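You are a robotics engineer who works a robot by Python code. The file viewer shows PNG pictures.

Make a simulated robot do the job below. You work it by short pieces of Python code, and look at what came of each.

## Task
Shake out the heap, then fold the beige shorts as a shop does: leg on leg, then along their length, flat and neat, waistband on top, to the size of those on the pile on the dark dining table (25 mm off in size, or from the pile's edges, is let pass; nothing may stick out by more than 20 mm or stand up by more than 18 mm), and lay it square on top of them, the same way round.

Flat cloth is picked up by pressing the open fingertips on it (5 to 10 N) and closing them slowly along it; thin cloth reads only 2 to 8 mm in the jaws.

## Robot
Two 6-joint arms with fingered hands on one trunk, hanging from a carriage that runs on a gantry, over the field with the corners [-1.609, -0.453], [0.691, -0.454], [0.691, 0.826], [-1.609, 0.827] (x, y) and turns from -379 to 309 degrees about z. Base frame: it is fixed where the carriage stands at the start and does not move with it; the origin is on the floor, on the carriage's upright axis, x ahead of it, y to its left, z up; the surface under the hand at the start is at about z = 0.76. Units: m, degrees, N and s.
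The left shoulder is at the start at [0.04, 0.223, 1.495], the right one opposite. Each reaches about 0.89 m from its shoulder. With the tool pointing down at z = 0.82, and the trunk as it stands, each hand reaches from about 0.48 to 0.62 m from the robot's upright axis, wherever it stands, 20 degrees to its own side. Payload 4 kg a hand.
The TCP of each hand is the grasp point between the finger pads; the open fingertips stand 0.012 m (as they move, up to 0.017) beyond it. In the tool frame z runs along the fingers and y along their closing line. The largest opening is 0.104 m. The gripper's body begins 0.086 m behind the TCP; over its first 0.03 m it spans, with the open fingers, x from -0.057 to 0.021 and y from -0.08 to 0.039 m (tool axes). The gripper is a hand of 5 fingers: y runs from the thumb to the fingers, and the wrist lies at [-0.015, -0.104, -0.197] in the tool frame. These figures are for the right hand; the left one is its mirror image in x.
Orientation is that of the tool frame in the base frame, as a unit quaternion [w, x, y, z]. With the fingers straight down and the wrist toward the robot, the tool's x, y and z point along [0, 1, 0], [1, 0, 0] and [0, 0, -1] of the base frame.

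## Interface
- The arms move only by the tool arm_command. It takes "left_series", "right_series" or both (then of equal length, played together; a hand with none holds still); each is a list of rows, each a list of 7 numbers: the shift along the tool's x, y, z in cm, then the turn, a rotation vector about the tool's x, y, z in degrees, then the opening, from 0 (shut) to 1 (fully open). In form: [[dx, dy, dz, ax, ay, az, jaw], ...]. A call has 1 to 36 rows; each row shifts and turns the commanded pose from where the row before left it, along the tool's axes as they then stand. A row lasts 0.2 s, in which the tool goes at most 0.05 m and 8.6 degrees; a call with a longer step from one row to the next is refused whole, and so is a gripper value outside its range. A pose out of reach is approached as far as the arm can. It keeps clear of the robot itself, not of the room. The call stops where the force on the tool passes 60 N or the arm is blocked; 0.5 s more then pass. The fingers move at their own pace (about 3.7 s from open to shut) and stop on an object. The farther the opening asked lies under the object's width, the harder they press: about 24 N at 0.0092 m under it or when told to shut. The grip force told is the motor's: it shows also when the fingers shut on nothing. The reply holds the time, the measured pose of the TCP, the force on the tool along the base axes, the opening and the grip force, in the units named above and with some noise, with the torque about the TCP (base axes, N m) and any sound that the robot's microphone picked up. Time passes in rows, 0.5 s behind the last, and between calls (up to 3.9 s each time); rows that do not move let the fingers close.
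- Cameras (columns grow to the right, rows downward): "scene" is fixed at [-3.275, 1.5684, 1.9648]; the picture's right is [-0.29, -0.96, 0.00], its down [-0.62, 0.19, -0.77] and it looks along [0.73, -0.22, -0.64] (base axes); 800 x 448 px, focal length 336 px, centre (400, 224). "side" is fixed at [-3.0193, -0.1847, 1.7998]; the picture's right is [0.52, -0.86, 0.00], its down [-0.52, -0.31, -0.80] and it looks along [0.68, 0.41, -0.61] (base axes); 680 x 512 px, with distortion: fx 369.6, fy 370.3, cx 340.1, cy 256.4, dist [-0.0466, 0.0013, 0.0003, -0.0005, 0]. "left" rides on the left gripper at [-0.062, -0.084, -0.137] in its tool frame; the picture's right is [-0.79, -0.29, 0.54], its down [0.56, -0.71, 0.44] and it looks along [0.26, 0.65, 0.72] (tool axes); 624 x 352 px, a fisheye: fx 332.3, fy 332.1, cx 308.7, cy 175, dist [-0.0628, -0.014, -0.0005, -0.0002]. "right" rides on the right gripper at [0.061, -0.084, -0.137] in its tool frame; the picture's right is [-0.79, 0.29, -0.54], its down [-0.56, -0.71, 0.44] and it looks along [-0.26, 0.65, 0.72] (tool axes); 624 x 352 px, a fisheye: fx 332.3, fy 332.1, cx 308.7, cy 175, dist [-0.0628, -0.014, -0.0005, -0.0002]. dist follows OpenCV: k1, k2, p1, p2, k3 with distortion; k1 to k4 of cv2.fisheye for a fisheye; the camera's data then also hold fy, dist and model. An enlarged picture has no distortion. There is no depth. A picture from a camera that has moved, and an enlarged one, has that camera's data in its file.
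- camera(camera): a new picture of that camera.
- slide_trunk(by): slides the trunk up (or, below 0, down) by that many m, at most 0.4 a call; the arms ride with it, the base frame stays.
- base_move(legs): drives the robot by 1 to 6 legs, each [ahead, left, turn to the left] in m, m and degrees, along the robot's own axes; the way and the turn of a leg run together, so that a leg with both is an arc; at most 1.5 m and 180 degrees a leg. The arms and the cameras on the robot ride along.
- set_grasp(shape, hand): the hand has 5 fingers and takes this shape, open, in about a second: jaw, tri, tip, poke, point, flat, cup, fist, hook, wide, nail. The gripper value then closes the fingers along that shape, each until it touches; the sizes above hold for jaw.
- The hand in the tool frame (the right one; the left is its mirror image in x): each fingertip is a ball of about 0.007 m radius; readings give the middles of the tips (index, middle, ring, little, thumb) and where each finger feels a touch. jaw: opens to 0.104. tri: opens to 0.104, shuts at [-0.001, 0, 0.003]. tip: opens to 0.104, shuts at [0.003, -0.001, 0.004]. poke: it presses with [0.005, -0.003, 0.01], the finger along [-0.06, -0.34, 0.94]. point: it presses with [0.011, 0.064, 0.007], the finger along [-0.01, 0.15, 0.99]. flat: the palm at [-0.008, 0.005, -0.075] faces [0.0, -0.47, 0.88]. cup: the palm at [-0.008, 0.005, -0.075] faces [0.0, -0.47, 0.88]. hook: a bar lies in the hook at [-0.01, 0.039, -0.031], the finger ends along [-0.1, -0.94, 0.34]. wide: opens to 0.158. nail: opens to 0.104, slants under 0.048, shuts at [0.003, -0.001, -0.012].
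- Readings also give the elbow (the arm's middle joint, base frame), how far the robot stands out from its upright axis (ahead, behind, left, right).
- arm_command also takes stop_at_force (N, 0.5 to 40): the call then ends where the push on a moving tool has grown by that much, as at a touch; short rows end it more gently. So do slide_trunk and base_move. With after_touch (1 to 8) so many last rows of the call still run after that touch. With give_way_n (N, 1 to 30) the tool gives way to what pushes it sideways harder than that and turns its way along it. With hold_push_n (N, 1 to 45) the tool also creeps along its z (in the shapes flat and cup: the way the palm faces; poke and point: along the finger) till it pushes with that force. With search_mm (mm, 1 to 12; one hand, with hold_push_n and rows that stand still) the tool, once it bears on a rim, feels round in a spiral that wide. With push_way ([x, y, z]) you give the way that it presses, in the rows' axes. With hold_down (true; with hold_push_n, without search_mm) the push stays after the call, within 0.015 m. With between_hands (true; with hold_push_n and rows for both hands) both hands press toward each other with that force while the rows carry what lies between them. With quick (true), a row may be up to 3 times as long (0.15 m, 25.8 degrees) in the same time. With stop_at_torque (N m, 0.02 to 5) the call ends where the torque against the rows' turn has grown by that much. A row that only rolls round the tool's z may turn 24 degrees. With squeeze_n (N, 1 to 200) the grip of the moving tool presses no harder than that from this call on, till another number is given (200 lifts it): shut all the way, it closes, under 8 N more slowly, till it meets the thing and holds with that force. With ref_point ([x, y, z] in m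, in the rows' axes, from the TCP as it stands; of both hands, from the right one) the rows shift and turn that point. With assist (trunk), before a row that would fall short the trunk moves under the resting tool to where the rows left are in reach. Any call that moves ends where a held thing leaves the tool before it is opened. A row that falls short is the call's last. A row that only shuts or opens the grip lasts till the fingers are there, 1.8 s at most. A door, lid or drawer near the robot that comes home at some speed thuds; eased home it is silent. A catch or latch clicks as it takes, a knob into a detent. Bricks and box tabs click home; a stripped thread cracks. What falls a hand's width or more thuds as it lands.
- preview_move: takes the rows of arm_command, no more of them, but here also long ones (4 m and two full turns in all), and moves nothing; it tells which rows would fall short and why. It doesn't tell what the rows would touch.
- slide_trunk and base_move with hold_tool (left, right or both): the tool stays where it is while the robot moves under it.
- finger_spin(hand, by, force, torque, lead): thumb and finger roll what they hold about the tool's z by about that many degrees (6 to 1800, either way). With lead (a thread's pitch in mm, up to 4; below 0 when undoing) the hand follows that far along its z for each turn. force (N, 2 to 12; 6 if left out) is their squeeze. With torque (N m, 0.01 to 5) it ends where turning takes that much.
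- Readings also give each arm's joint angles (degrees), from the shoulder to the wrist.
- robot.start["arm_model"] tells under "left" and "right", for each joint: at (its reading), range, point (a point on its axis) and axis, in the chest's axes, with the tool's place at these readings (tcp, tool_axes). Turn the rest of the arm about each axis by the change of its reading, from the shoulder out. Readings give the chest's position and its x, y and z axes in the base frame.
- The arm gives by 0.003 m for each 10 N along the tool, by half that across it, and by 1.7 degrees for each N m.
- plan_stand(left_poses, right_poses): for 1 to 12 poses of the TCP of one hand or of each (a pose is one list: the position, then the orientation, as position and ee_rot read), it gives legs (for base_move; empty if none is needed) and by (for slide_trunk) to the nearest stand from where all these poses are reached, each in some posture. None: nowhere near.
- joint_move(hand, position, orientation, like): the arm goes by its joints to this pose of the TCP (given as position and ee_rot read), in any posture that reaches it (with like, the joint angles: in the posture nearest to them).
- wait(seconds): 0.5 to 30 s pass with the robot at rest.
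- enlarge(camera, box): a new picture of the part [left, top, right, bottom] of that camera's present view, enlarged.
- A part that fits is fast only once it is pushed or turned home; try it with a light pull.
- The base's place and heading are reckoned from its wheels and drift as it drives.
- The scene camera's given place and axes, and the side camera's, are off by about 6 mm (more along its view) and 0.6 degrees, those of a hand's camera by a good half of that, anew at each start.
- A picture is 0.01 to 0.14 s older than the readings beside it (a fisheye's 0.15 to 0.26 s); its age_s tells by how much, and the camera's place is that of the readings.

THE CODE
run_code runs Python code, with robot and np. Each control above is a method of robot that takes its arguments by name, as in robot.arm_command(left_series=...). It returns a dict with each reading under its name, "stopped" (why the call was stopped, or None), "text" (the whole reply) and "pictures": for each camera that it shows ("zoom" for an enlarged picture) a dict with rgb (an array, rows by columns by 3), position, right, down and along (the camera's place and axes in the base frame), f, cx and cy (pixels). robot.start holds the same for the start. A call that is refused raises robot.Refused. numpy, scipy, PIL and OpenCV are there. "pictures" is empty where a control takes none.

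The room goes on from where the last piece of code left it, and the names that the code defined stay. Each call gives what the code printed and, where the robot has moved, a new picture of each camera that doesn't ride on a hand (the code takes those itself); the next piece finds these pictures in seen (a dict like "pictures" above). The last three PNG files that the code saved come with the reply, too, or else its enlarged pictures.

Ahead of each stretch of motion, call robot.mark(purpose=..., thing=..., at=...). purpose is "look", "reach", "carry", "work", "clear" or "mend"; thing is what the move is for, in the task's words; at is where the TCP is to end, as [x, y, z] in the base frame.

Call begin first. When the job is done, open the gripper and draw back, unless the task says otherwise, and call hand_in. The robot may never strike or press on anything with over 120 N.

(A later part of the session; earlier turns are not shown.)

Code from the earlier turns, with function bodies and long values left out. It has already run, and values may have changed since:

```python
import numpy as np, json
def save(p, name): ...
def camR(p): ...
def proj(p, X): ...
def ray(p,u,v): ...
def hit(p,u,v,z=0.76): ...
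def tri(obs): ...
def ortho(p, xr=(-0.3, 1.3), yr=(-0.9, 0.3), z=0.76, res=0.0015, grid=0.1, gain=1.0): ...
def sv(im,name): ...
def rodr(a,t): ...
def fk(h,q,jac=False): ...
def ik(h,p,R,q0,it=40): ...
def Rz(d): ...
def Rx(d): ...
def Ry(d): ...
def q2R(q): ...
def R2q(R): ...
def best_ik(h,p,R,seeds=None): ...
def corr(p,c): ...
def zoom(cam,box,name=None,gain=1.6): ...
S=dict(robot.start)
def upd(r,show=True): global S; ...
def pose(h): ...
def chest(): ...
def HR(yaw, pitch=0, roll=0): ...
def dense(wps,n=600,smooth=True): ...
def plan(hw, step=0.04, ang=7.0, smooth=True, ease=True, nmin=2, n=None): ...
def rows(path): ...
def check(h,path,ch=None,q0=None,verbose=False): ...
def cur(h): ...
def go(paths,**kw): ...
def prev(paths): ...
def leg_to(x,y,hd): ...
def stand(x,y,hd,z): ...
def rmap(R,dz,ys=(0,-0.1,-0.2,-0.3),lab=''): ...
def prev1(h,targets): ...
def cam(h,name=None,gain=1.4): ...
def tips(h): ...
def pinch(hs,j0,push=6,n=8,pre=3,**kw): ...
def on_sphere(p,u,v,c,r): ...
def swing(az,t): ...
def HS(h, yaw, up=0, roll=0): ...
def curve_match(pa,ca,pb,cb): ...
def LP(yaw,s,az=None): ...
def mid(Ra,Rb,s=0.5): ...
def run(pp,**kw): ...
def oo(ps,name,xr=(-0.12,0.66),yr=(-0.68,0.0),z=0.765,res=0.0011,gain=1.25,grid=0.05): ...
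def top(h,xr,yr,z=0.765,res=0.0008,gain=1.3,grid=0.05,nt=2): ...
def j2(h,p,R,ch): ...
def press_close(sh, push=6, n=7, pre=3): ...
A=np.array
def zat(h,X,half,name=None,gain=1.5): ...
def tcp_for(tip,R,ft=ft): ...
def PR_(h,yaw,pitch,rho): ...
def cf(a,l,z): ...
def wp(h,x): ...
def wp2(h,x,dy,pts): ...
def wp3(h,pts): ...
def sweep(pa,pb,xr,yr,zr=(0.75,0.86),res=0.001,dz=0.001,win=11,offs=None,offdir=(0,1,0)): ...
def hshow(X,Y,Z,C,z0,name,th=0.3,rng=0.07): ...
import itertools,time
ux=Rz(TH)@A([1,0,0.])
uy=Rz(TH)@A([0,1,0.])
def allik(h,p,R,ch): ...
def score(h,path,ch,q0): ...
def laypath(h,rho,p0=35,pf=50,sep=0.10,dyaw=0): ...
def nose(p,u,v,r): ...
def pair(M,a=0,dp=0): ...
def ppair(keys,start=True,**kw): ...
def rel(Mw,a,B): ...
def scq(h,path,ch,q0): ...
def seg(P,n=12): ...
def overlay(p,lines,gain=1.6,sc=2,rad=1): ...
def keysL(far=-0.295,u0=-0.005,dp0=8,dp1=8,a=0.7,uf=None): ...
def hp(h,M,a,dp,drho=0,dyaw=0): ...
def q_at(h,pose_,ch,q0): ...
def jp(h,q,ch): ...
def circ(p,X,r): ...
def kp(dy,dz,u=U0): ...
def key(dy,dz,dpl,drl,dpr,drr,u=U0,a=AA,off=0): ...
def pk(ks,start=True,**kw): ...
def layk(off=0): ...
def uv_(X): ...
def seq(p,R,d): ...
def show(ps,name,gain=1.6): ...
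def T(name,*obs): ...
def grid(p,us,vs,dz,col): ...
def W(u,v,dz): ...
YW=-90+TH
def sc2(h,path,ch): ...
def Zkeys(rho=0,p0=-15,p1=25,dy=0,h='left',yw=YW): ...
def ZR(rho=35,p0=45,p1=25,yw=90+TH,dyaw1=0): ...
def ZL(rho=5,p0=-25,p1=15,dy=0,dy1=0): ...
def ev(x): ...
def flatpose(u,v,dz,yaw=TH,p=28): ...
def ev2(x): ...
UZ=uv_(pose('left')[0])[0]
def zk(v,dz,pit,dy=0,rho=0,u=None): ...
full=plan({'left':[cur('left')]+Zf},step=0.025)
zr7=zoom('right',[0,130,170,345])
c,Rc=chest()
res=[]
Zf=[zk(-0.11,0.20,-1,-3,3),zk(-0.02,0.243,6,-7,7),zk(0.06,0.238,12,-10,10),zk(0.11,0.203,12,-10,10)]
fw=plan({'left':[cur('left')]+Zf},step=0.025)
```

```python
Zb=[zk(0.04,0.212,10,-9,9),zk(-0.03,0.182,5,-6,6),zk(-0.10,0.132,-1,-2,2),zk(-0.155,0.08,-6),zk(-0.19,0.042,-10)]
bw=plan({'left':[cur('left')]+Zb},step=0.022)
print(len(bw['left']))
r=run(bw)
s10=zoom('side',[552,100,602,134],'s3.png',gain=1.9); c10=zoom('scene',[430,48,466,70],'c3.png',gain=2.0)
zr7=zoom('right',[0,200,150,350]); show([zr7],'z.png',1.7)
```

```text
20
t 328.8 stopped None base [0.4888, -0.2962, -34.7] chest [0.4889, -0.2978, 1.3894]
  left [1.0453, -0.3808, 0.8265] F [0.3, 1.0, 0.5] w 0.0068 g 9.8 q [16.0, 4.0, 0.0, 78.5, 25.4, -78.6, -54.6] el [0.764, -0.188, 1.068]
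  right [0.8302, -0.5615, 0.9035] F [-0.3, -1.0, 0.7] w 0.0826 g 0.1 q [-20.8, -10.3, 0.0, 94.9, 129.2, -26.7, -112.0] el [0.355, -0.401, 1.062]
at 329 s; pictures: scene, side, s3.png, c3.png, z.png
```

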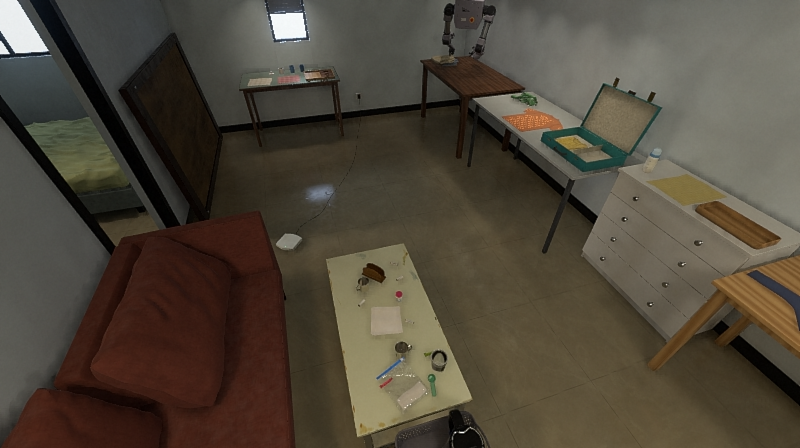

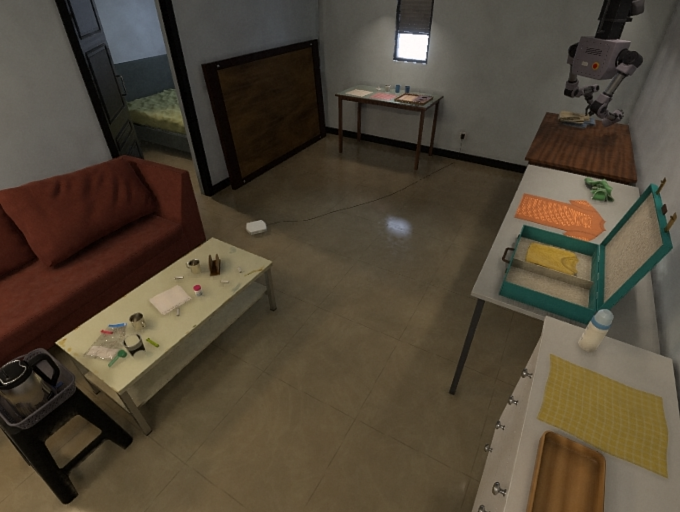

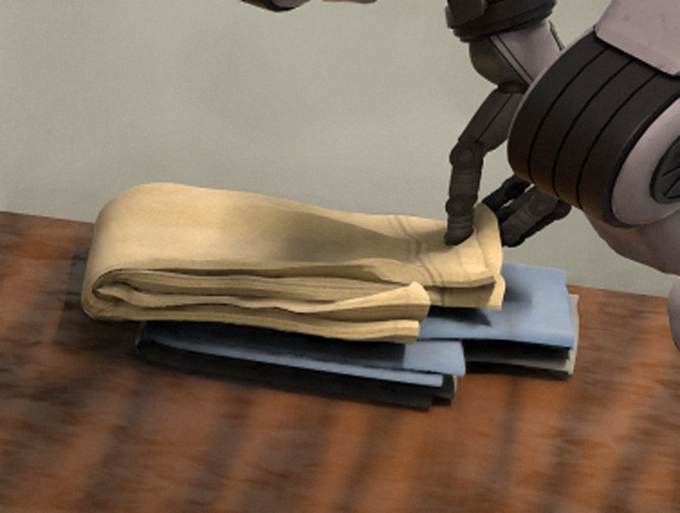

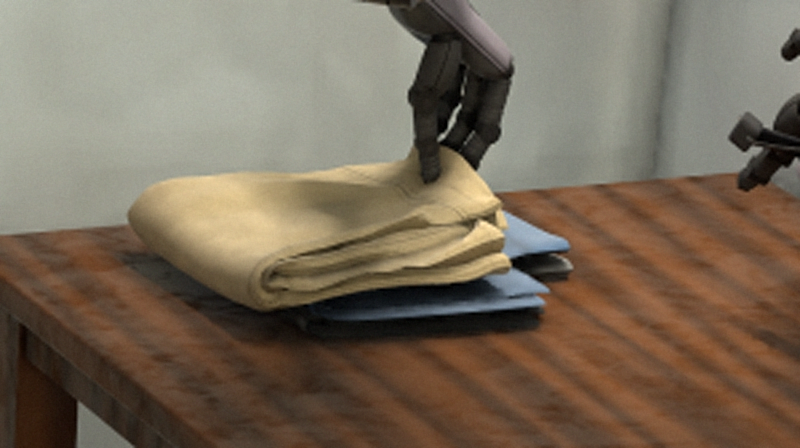

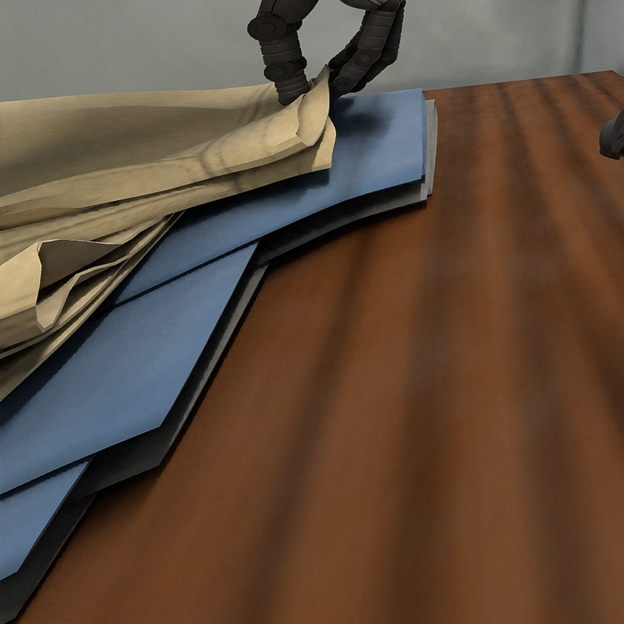

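```python
T('W- tip',(s10,500,307),(zr7,329,168)); T('W- outer',(s10,490,277),(zr7,323,130))
T('nose -x',(s10,84,298),(c10,250,285)); T('nose +x',(s10,97,218),(c10,128,215)); T('H lower',(s10,419,330),(c10,510,262))
us=np.arange(-0.14,0.141,0.02)
sA=zoom('side',[552,104,580,128])
ia=overlay(sA,[grid(sA,us,[0.0],-0.003,(0,255,255)),grid(sA,us,[0.02,0.03,0.04],0.02,(255,0,0))],sc=1,rad=2,gain=2.0)
ic=overlay(c10,[grid(c10,us,[0.0],-0.003,(0,255,255)),grid(c10,us,[0.02,0.03,0.04],0.015,(255,0,0))],sc=1,rad=1,gain=2.0)
sv(np.hstack([ia[:448],ic]),'a.png')
```

```text
W- tip [-0.037 -0.217  0.011] [0.0019 0.0019]
W- outer [ 0.001 -0.207  0.021] [0.001 0.001]
nose -x [-0.108  0.042  0.007] [0.004 0.004]
nose +x [0.131 0.041 0.001] [0.0034 0.0034]
H lower [-0.144 -0.163  0.019] [0.0001 0.0001]
at 329 s; pictures: a.png
```

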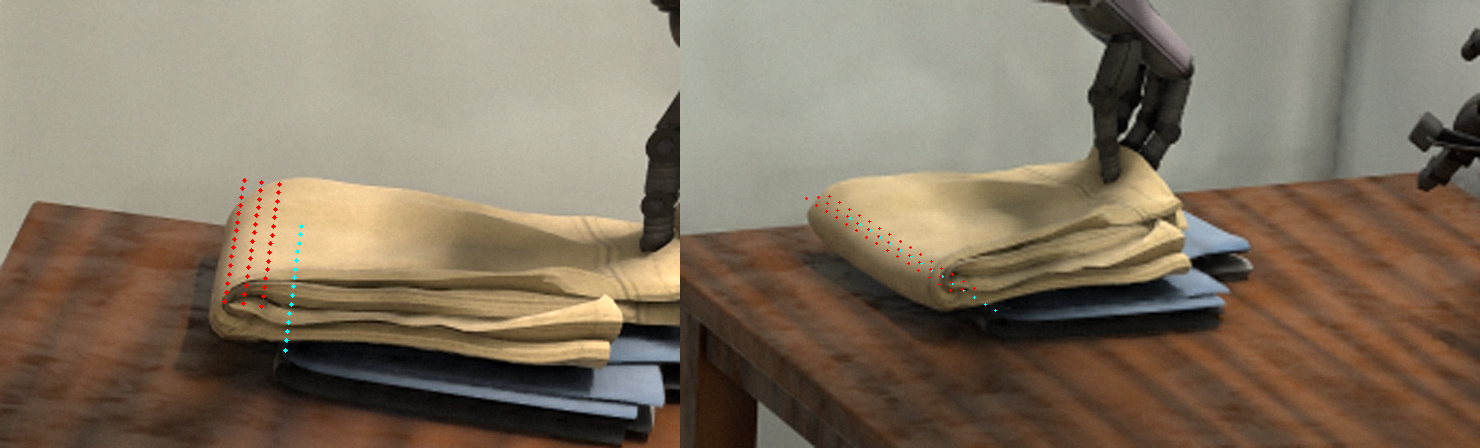

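```python
fin=plan({'left':[cur('left'),zk(-0.201,0.033,-14)]},step=0.004,n=4,ease=False)
r=run(fin)
robot.mark(purpose='clear',thing='let go of the waistband of the beige shorts',at=[1.048,-0.40,0.90])
p,R,_=cur('left'); yy=R[:,1]
# the fingers move out from under the band while the thumb stays, then the hand rises
path=[(p,R,0)]+[(p+yy*jj*0.052*0.45+A([0,0,0.004*jj/0.6+0.002*(jj>0)]),R,jj) for jj in (0.15,0.3,0.45,0.6,0.6,0.6,0.6)]
pe=path[-1][0]; path+=[(pe+A([0,0,z]),R,0.65) for z in (0.008,0.025,0.045,0.06,0.067)]
r=go({'left':path},squeeze_n=200)
print([uv_(t) for t in tips('left')])
s10=zoom('side',[552,100,602,134],'s3.png',gain=1.9); c10=zoom('scene',[430,48,466,70],'c3.png',gain=2.0)
zr7=zoom('right',[0,200,150,350]); l12=cam('left'); sv(np.clip(np.hstack([zr7['rgb'][:352],l12['rgb']])*1.5,0,255).astype(np.uint8),'z.png')
```

```text
t 330.2 stopped None base [0.4888, -0.2962, -34.7] chest [0.489, -0.2978, 1.3894]
  left [1.0464, -0.3932, 0.8186] F [0.3, 1.1, 0.3] w 0.0068 g 10.2 q [19.2, 1.2, 0.0, 72.9, 19.9, -78.3, -54.4] el [0.769, -0.212, 1.074]
  right [0.8303, -0.5615, 0.9035] F [-0.4, -1.0, 0.6] w 0.0826 g 0.0 q [-20.8, -10.3, 0.0, 94.9, 129.2, -26.7, -112.0] el [0.355, -0.401, 1.062]
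t 333.0 stopped None base [0.4888, -0.2963, -34.7] chest [0.489, -0.298, 1.3894]
  left [1.0474, -0.4069, 0.8884] F [0.3, 0.0, 0.3] w 0.0663 g 0.0 q [20.3, -0.1, 0.0, 83.9, 18.2, -89.6, -50.2] el [0.77, -0.223, 1.077]
  right [0.8304, -0.5618, 0.9036] F [-0.4, -0.9, 0.7] w 0.0826 g 0.2 q [-20.8, -10.3, 0.0, 94.9, 129.2, -26.7, -111.9] el [0.354, -0.401, 1.062]
[array([ 0.032, -0.253,  0.09 ]), array([ 0.049, -0.254,  0.09 ]), array([ 0.07 , -0.255,  0.093]), array([ 0.091, -0.257,  0.106]), array([ 0.04 , -0.173,  0.11 ])]
at 333 s; pictures: scene, side, s3.png, c3.png, z.png
```

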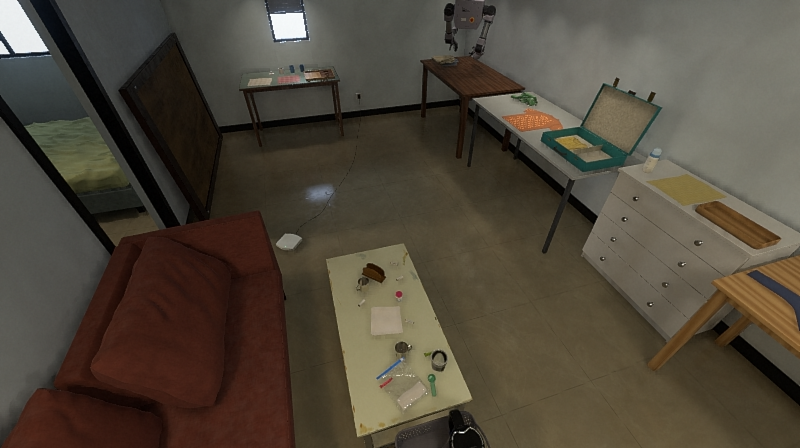

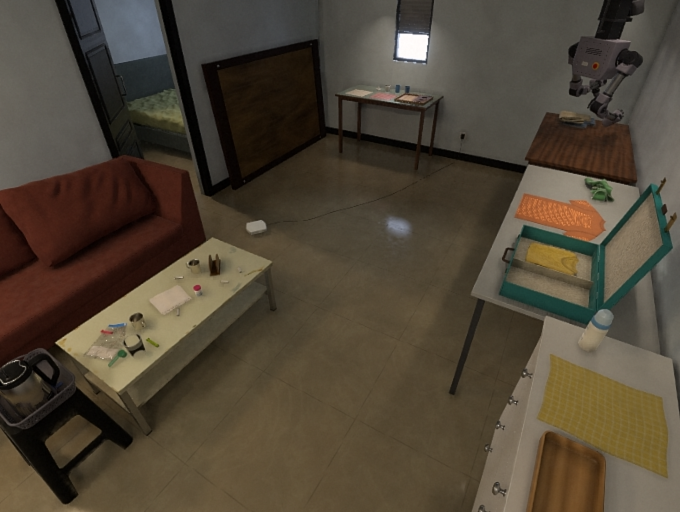

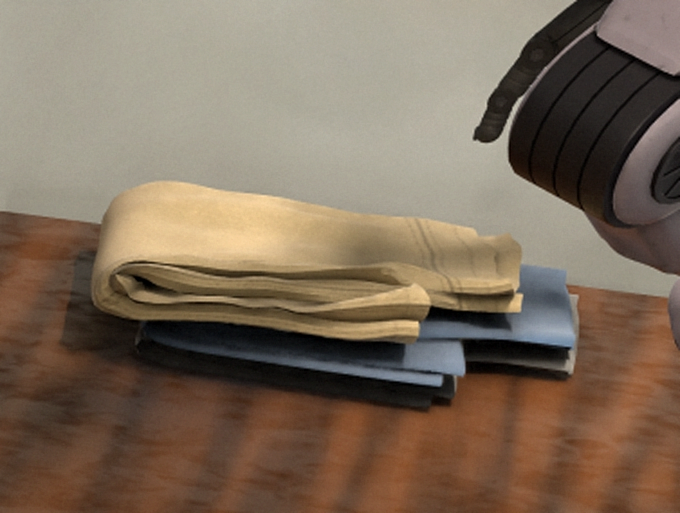

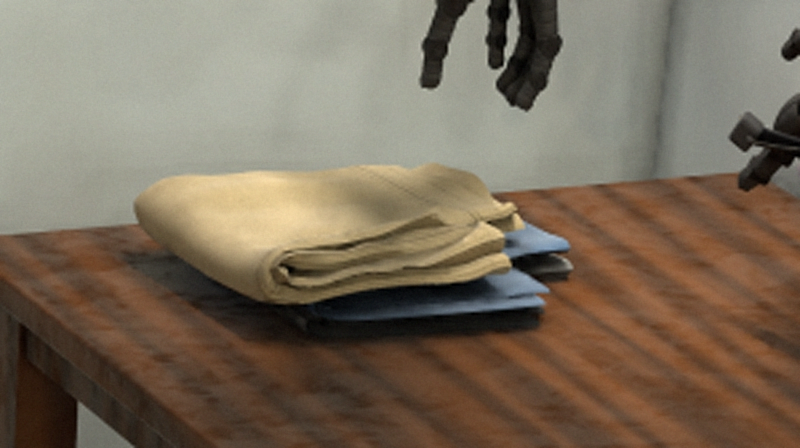

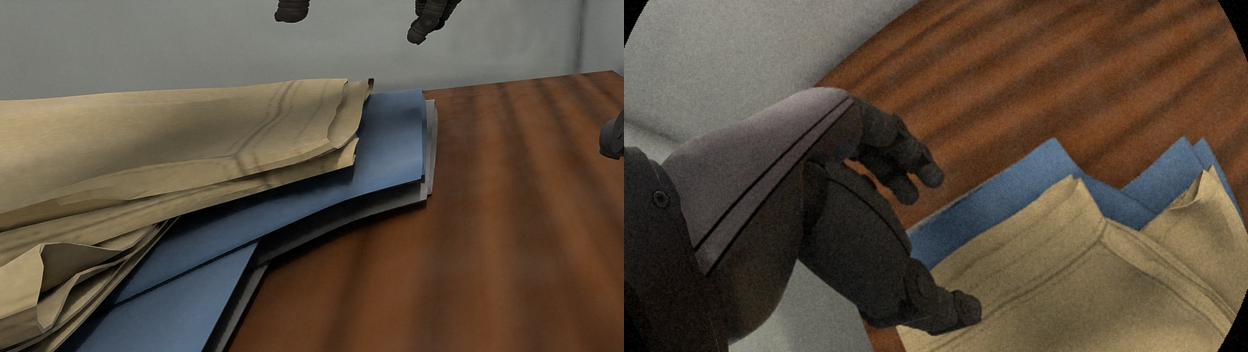

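```python
T('W- inner',(s10,522,303),(zr7,355,160)); T('W+2',(s10,512,238),(zr7,373,79)); T('W+1',(s10,476,229),(zr7,347,79))
print(uv_(hit(l12,1074-624,175,0.80)),uv_(hit(l12,1056-624,137,0.779)),uv_(hit(l12,1214-624,166,0.806)))
T('nose -x',(s10,94,293),(c10,257,283)); T('nose +x',(s10,102,220),(c10,134,208))
sv(top('left',(0.82,1.16),(-0.50,-0.25),z=0.803,res=0.0005,gain=1.3,grid=0.02),'t.png')
def gpose(h,u,v,dz,pit,rho,dyaw): return (W(u,v,dz),PR_(h,YW+dyaw,pit,rho),0)
KK=[(0.009,0.025),(-0.07,0.13),(-0.19,0.26),(-0.275,0.265),(-0.275,0.225),(-0.21,0.185),(-0.15,0.165),(-0.07,0.11),(-0.022,0.06),(-0.02,0.033)]
res=[]
for by,hd,cz in itertools.product((0.16,0.185,0.21),(-54,-57,-60),(1.32,1.345,1.37)):
    ch=stand(0.68,by,hd,cz)
    sl,QL=scq('left',[gpose('left',0.10,v,dz,42,18,2) for v,dz in KK],ch,[12,12,0,70,100,-55,-70])
    pits=[44,56,58,58,58,58,58,56,50,46]
    sr,QR=scq('right',[gpose('right',-0.10,v,dz,p,47,11) for (v,dz),p in zip(KK,pits)],ch,[-16,-9,0,90,130,-26,-113])
    res.append((round(float(min(sl,sr)),1),round(float(sl),1),round(float(sr),1),by,hd,cz,None if QR is None else QR[:,1].round().astype(int).tolist(),None if QL is None else QL[:,3].round().astype(int).tolist()))
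res.sort(key=lambda r:-r[0])
for r in res[:8]: print(r)
```

```text
W- inner [-0.042 -0.229  0.016] [0.003 0.003]
W+2 [ 0.123 -0.223  0.02 ] [0.0003 0.0003]
W+1 [ 0.138 -0.201  0.018] [0.0009 0.0009]
[-0.045 -0.227  0.015] [-0.053 -0.268 -0.006] [-0.147 -0.161  0.021]
nose -x [-0.11   0.037  0.01 ] [0.0024 0.0024]
nose +x [0.128 0.038 0.004] [0.0063 0.0063]
(3.5, 7.5, 3.5, 0.16, -54, 1.37, [-7, -2, -3, 6, 11, 8, 4, -2, -5, -5], [70, 84, 80, 51, 39, 60, 74, 80, 76, 67])
(3.1, 6.8, 3.1, 0.185, -54, 1.32, [-7, -2, -4, 5, 8, 6, 3, -1, -4, -4], [81, 89, 79, 49, 39, 62, 77, 86, 84, 78])
(2.4, 7.1, 2.4, 0.16, -54, 1.345, [-8, -3, -5, 4, 8, 7, 3, -2, -6, -5], [78, 90, 83, 56, 48, 66, 79, 86, 83, 76])
(2.4, 9.2, 2.4, 0.185, -57, 1.345, [-8, -4, -5, 3, 7, 5, 1, -3, -6, -6], [77, 88, 80, 51, 40, 62, 76, 84, 81, 74])
(2.0, 2.5, 2.0, 0.21, -60, 1.345, [-8, -5, -6, 2, 5, 3, 0, -4, -6, -6], [75, 86, 77, 45, 27, 58, 74, 82, 79, 72])
(1.8, 10.2, 1.8, 0.16, -57, 1.37, [-8, -5, -6, 3, 6, 4, 0, -4, -7, -6], [72, 87, 83, 57, 48, 65, 78, 83, 78, 70])
(1.8, 9.5, 1.8, 0.185, -60, 1.37, [-8, -6, -6, 2, 5, 2, -1, -5, -7, -6], [71, 85, 81, 52, 41, 61, 75, 81, 77, 68])
(0.8, 6.8, 0.8, 0.16, -54, 1.32, [-9, -5, -8, 2, 5, 3, 0, -3, -7, -7], [85, 94, 86, 60, 54, 70, 83, 90, 88, 82])
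at 333 s; pictures: t.png
```

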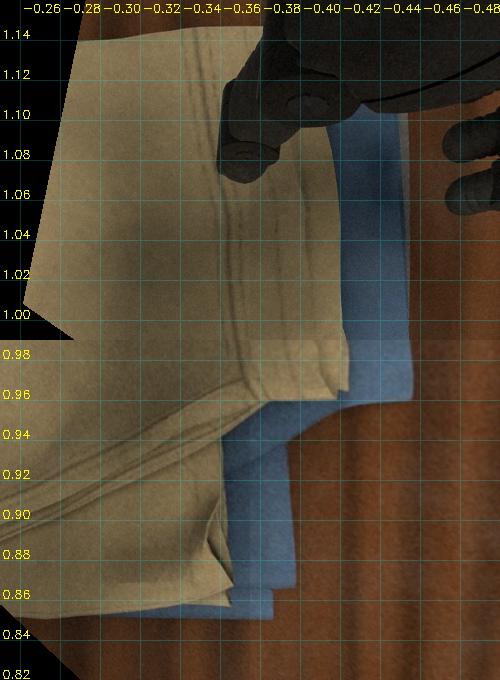

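```python
robot.mark(purpose='reach',thing='the fold of the beige shorts, to lay them square on the pile',at=[1.096,-0.18,0.81])
lg=leg_to(0.68,0.165,-55); print(lg)
r=upd(robot.base_move(legs=[lg]))
print([l for l in r['text'].split('\n') if any(k in l for k in ('stop','cut','touch','sound','stands'))])
l13=cam('left'); r13=cam('right')
sv(np.clip(np.hstack([l13['rgb'],r13['rgb']])*1.5,0,255).astype(np.uint8),'lr.png')
sa=zoom('side',[545,92,600,134]); ca=zoom('scene',[426,44,466,68])
TT=np.vstack([tips('left'),tips('right')])
sv(np.hstack([overlay(sa,[(TT,(255,0,0))],sc=1,rad=3,gain=2.0)[:448],overlay(ca,[(TT,(255,0,0))],sc=1,rad=3,gain=2.0)[:448]]),'a.png')
```

```text
[-0.19077725800137926, 0.46431032709648395, -20.299999999999997]
t 336.2 stopped None base [0.6845, 0.1637, -55.4] chest [0.6821, 0.1663, 1.3894]
  left [1.1666, -0.1319, 0.888] F [0.5, 0.2, 0.7] w 0.0664 g 0.1 q [20.4, -0.1, 0.0, 83.8, 18.2, -89.6, -50.2] el [0.972, 0.138, 1.077]
  right [0.9088, -0.2007, 0.9035] F [-0.7, -1.0, 1.0] w 0.0826 g 0.1 q [-20.8, -10.3, 0.0, 94.9, 129.2, -26.7, -112.0] el [0.52, 0.117, 1.062]
['stands out: [0.6, 0.11, 0.32, 0.29]', 'stops so far: 2']
at 336 s; pictures: scene, side, lr.png, a.png
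```

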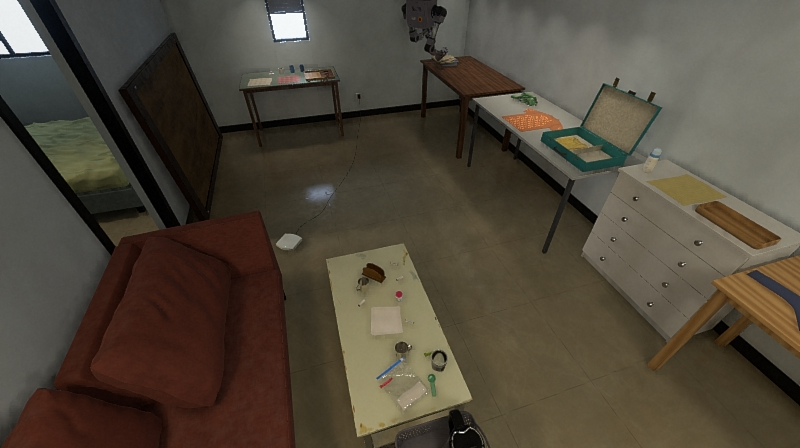

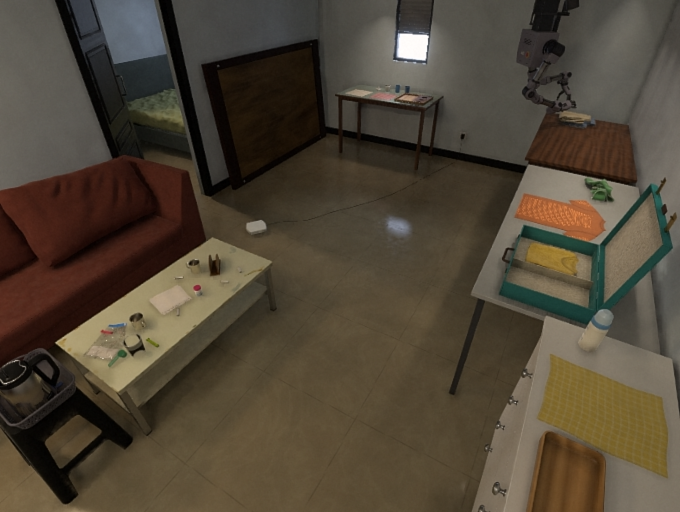

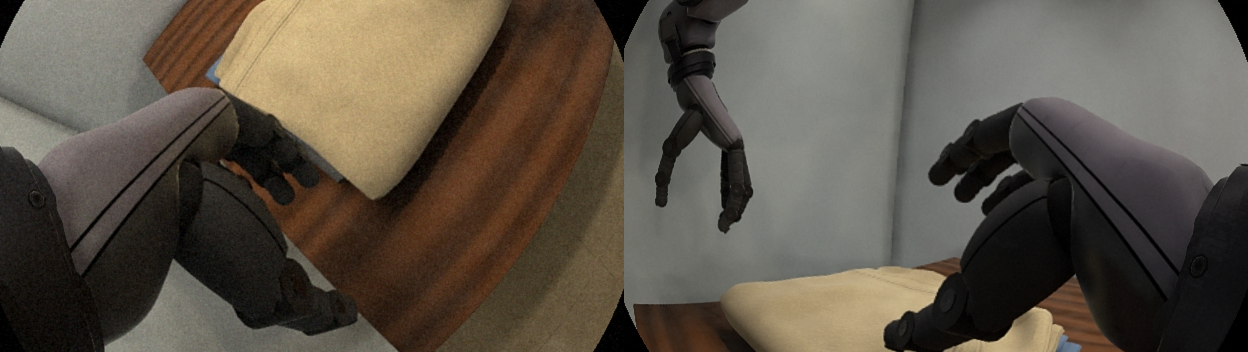

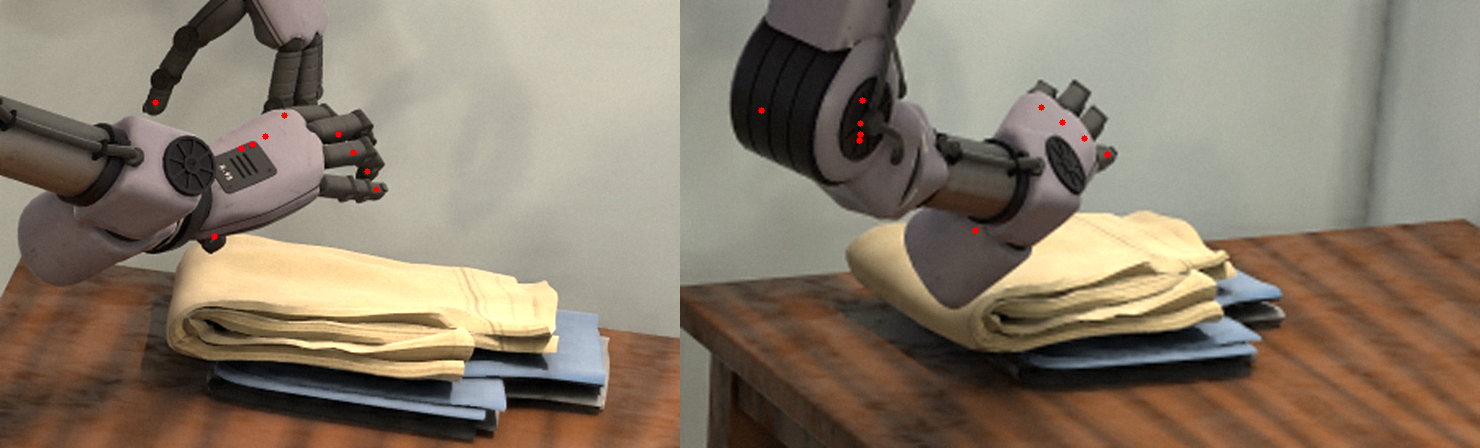

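```python
for uv in ((376,199),(400,181),(440,125),(480,57),(505,10)): print(uv_(hit(l13,*uv,0.785+0.014)))
print('side',[uv_(hit(l13,*uv,0.785+0.014)) for uv in ((343,180),(280,122),(225,85))], l13['position'])
RLp=PR_('left',YW+1,41,20); RRp=PR_('right',YW+11,44,47)
GL=W(0.096,0.010,0.025); GR=W(-0.098,0.008,0.027)
DT=0.024; off=uy*0.014
pL,RL,_=cur('left'); pR,RR,_=cur('right')
pre=plan({'left':[cur('left'),(GL+off*1.6+A([0.02,0,DT+0.05]),mid(RL,RLp,0.7),0.8),(GL+off+A([0,0,DT+0.008]),RLp,0.85)],
          'right':[cur('right'),(GR+off*1.3+A([0,0,DT+0.06]),mid(RR,RRp,0.5),0.85),(GR+off+A([0,0,DT+0.008]),RRp,0.85)]},step=0.016,ang=5)
print(len(pre['left'])); print(robot.preview_move(**{h+'_series':rows(p) for h,p in pre.items()})['text'])
for h in pre: print(check(h,pre[h][::2]+pre[h][-1:],verbose=True))
```

```text
[0.137 0.036 0.014]
[0.115 0.043 0.014]
[0.06  0.044 0.014]
[-0.015  0.042  0.014]
[-0.084  0.04   0.014]
side [array([0.141, 0.004, 0.014]), array([ 0.134, -0.086,  0.014]), array([ 0.136, -0.19 ,  0.014])] [ 1.1234 -0.0659  1.0395]
16
right hand would fall short: row 4, 5, 6 (row 4: the arm would meet the robot's body; short by 0.005 m and 0.0 degrees; another posture of the arm reaches the last pose; with assist the robot looks for a place from which the rows are in reach)
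left fingertips at the last pose, as now bent (base frame): [[1.083, -0.197, 0.868], [1.101, -0.201, 0.864], [1.121, -0.201, 0.862], [1.145, -0.196, 0.864], [1.088, -0.136, 0.812]]
right fingertips at the last pose, as now bent (base frame): [[0.915, -0.206, 0.881], [0.904, -0.219, 0.871], [0.891, -0.231, 0.862], [0.866, -0.24, 0.855], [0.892, -0.144, 0.808]]
[ 1.167 -0.132  0.888] [ 20.  -0.   0.  84.  18. -90. -50.] 0.0
[ 1.159 -0.135  0.888] [ 18.   1.   0.  87.  23. -87. -49.] 0.0
[ 1.146 -0.141  0.888] [ 14.   4.   0.  91.  33. -82. -47.] 0.0
[ 1.133 -0.147  0.887] [ 10.   6.   0.  93.  42. -74. -46.] 0.0
[ 1.122 -0.152  0.886] [  7.   8.   0.  94.  52. -66. -47.] 0.0
[ 1.11  -0.157  0.884] [  4.  10.   0.  93.  63. -58. -52.] 0.0001
[ 1.1   -0.162  0.867] [  2.  11.   0.  87.  79. -51. -63.] 0.0
[ 1.093 -0.165  0.846] [  3.  12.   0.  78.  94. -49. -77.] 0.0
[ 1.091 -0.165  0.842] [  4.  12.   0.  76.  98. -49. -80.] 0.0
{'margin': np.float64(22.8), 'err': np.float64(0.0001), 'dq': np.float64(15.6), 'q': array([  3.7,  11.8,   0. ,  75.7,  97.8, -49.1, -79.9]), 'elmin': array([0.967, 0.138, 1.053]), 'elmax': array([0.976, 0.262, 1.077])}
[ 0.909 -0.201  0.904] [ -21.  -10.    0.   95.  129.  -27. -112.] 0.0
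[ 0.907 -0.195  0.903] [ -22.  -11.    0.   96.  129.  -27. -112.] 0.0001
[ 0.903 -0.185  0.903] [ -23.  -11.    0.   97.  128.  -27. -112.] 0.0002
[ 0.9   -0.178  0.901] [ -24.  -12.    0.   97.  128.  -27. -112.] 0.0001
[ 0.898 -0.174  0.899] [ -25.  -12.    0.   97.  129.  -27. -112.] 0.0
[ 0.897 -0.173  0.896] [ -25.  -12.    0.   97.  129.  -27. -113.] 0.0
[ 0.897 -0.174  0.875] [ -23.  -10.    0.   91.  137.  -29. -118.] 0.0
[ 0.897 -0.176  0.849] [ -20.   -9.    0.   82.  144.  -32. -125.] 0.0
[ 0.898 -0.177  0.844] [ -19.   -8.    0.   81.  146.  -33. -126.] 0.0002
{'margin': np.float64(11.1), 'err': np.float64(0.0002), 'dq': np.float64(8.3), 'q': array([ -19.2,   -8.4,    0. ,   80.5,  145.7,  -32.6, -126.2]), 'elmin': array([0.513, 0.104, 1.058]), 'elmax': array([0.52 , 0.142, 1.072])}
at 336 s; pictures: scene, side
```

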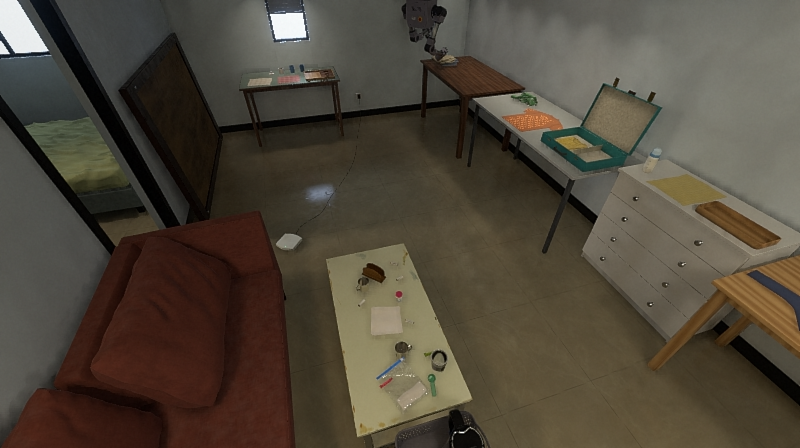

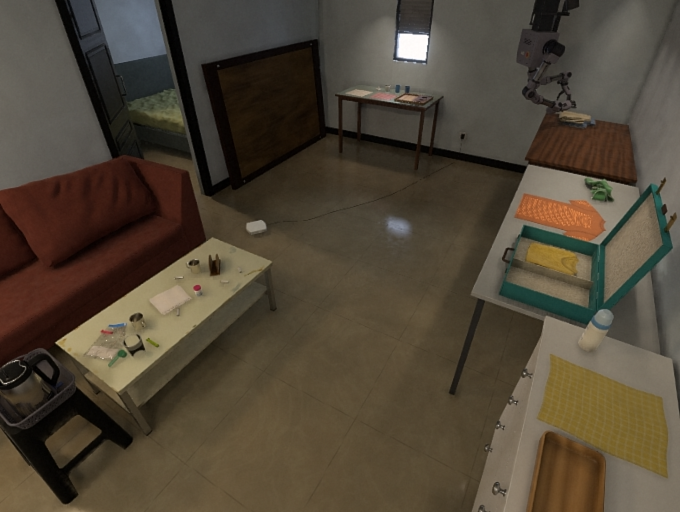

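```python
GL=W(0.096,0.014,0.025); GR=W(-0.098,0.012,0.027); off=uy*0.013
pre=plan({'left':[cur('left'),(GL+off*1.6+A([0.025,0,DT+0.05]),mid(RL,RLp,0.65),0.8),(GL+off+A([0,0,DT+0.008]),RLp,0.85)],
          'right':[cur('right'),(GR+off*0.75+A([0,0,DT+0.036]),mid(RR,RRp,0.3),0.85),(GR+off+A([0,0,DT+0.008]),RRp,0.85)]},step=0.016,ang=5)
r=run(pre)
if r is not None and not r['stopped']:
    r=upd(robot.slide_trunk(by=-DT,stop_at_force=8))
    if not r['stopped']:
        r=run(plan({'left':[cur('left'),(GL,RLp,0.85)],'right':[cur('right'),(GR,RRp,0.85)]},step=0.006,n=4,ease=False),stop_at_force=8)
for h in ('left','right'): print([uv_(t).tolist() for t in tips(h)])
print(jp('right',S['right_joint angles'],chest())[-2:].round(3))
s10=zoom('side',[548,100,598,134],'s3.png',gain=1.9)
l13=cam('left'); r13=cam('right')
sv(np.clip(np.hstack([l13['rgb'],r13['rgb']])*1.5,0,255).astype(np.uint8),'lr.png')
```

```text
t 339.5 stopped None base [0.6847, 0.164, -55.4] chest [0.6823, 0.1662, 1.3894]
  left [1.0915, -0.1627, 0.8422] F [0.0, -0.8, -0.2] w 0.0872 g 0.0 q [3.2, 12.1, 0.0, 76.2, 98.3, -48.9, -80.0] el [0.975, 0.261, 1.055]
  right [0.8974, -0.174, 0.8444] F [-0.4, -0.7, 0.9] w 0.0867 g 0.1 q [-19.4, -8.4, 0.0, 80.4, 145.6, -33.3, -126.5] el [0.515, 0.105, 1.058]
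t 341.5 stopped None base [0.6847, 0.164, -55.4] chest [0.6822, 0.1664, 1.3656]
  left [1.0914, -0.1618, 0.8183] F [0.5, -0.9, 0.2] w 0.0872 g 0.1 q [3.1, 12.2, 0.0, 76.3, 98.2, -49.0, -79.9] el [0.976, 0.262, 1.031]
  right [0.8976, -0.1736, 0.8205] F [-0.5, -0.8, 1.2] w 0.0867 g 0.0 q [-19.4, -8.6, 0.0, 80.3, 146.4, -33.2, -127.4] el [0.516, 0.106, 1.035]
t 343.5 stopped None base [0.6847, 0.164, -55.4] chest [0.6822, 0.1663, 1.3656]
  left [1.0919, -0.1761, 0.8099] F [0.5, -0.7, -0.1] w 0.0872 g 0.2 q [6.0, 10.8, 0.0, 71.4, 98.5, -49.4, -82.5] el [0.979, 0.243, 1.033]
  right [0.8985, -0.1878, 0.812] F [-0.6, -0.8, 1.2] w 0.0867 g 0.0 q [-16.7, -7.1, 0.0, 76.8, 147.7, -33.8, -126.9] el [0.517, 0.088, 1.03]
[[0.086, -0.026, 0.057], [0.107, -0.03, 0.053], [0.125, -0.032, 0.051], [0.151, -0.024, 0.051], [0.095, 0.051, -0.012]]
[[-0.082, -0.02, 0.066], [-0.092, -0.032, 0.055], [-0.108, -0.044, 0.046], [-0.133, -0.052, 0.04], [-0.102, 0.047, -0.011]]
[[ 0.709 -0.069  0.828]
 [ 0.751 -0.105  0.829]]
at 343 s; pictures: scene, side, s3.png, lr.png
```

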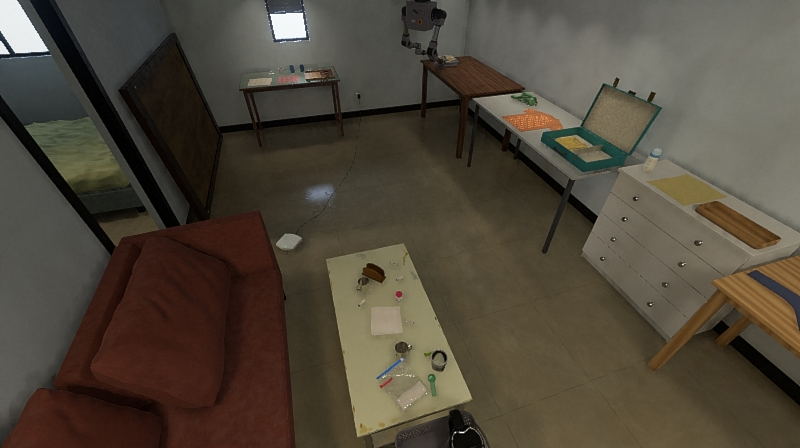

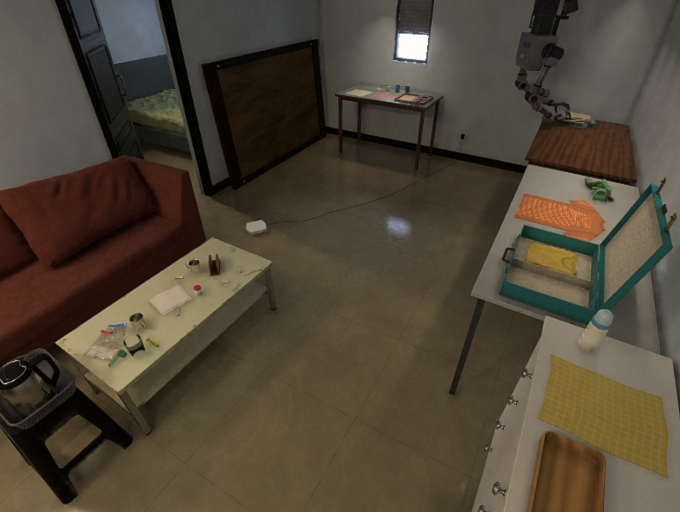

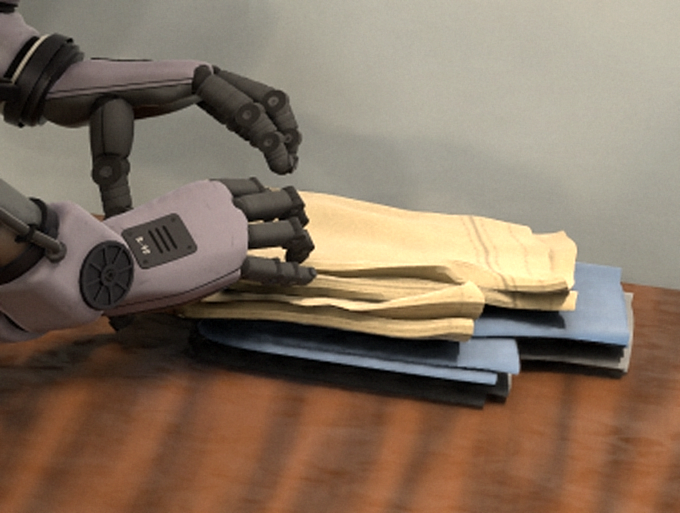

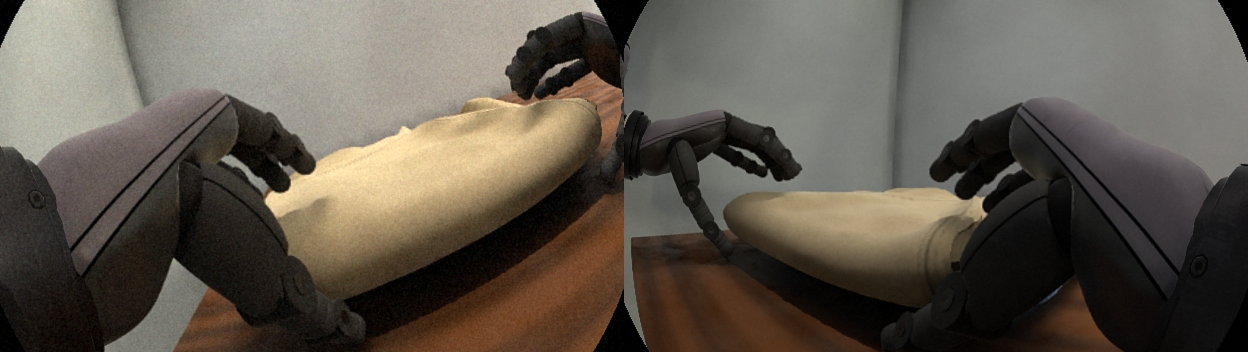

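```python
pp={}
for h,d in (('left',A([0,0,0.])),('right',0.005*ux)):
    p,R,_=cur(h)
    pp[h]=[(p,R,0.85)]+[(p+d,R,j) for j in (0.7,0.55,0.4,0.25,0.12,0,0,0)]
r=go(pp,squeeze_n=15)
for h in ('left','right'): print([uv_(t).tolist() for t in tips(h)])
s11=zoom('side',[548,100,598,134],'s3.png',gain=1.9); c11=zoom('scene',[430,48,466,70],'c3.png',gain=2.0)
l13=cam('left'); r13=cam('right')
sv(np.clip(np.hstack([l13['rgb'],r13['rgb']])*1.5,0,255).astype(np.uint8),'lr.png')
```

```text
t 346.7 stopped None base [0.6847, 0.164, -55.4] chest [0.6823, 0.1661, 1.3656]
  left [1.0921, -0.1763, 0.8104] F [0.2, -0.5, 1.3] w 0.017 g 15.0 q [6.0, 10.8, 0.0, 71.5, 98.5, -49.4, -82.5] el [0.979, 0.243, 1.033]
  right [0.9039, -0.1872, 0.8125] F [-0.2, -1.6, 3.6] w 0.0124 g 14.2 q [-16.3, -7.7, 0.0, 76.3, 147.4, -33.8, -127.4] el [0.521, 0.087, 1.03]
[[0.089, 0.003, 0.032], [0.105, -0.001, 0.031], [0.121, -0.004, 0.027], [0.143, 0.002, 0.029], [0.094, 0.019, 0.021]]
[[-0.084, 0.006, 0.037], [-0.094, -0.004, 0.029], [-0.105, -0.014, 0.021], [-0.127, -0.021, 0.016], [-0.093, 0.018, 0.021]]
at 347 s; pictures: scene, side, s3.png, c3.png, lr.png
```

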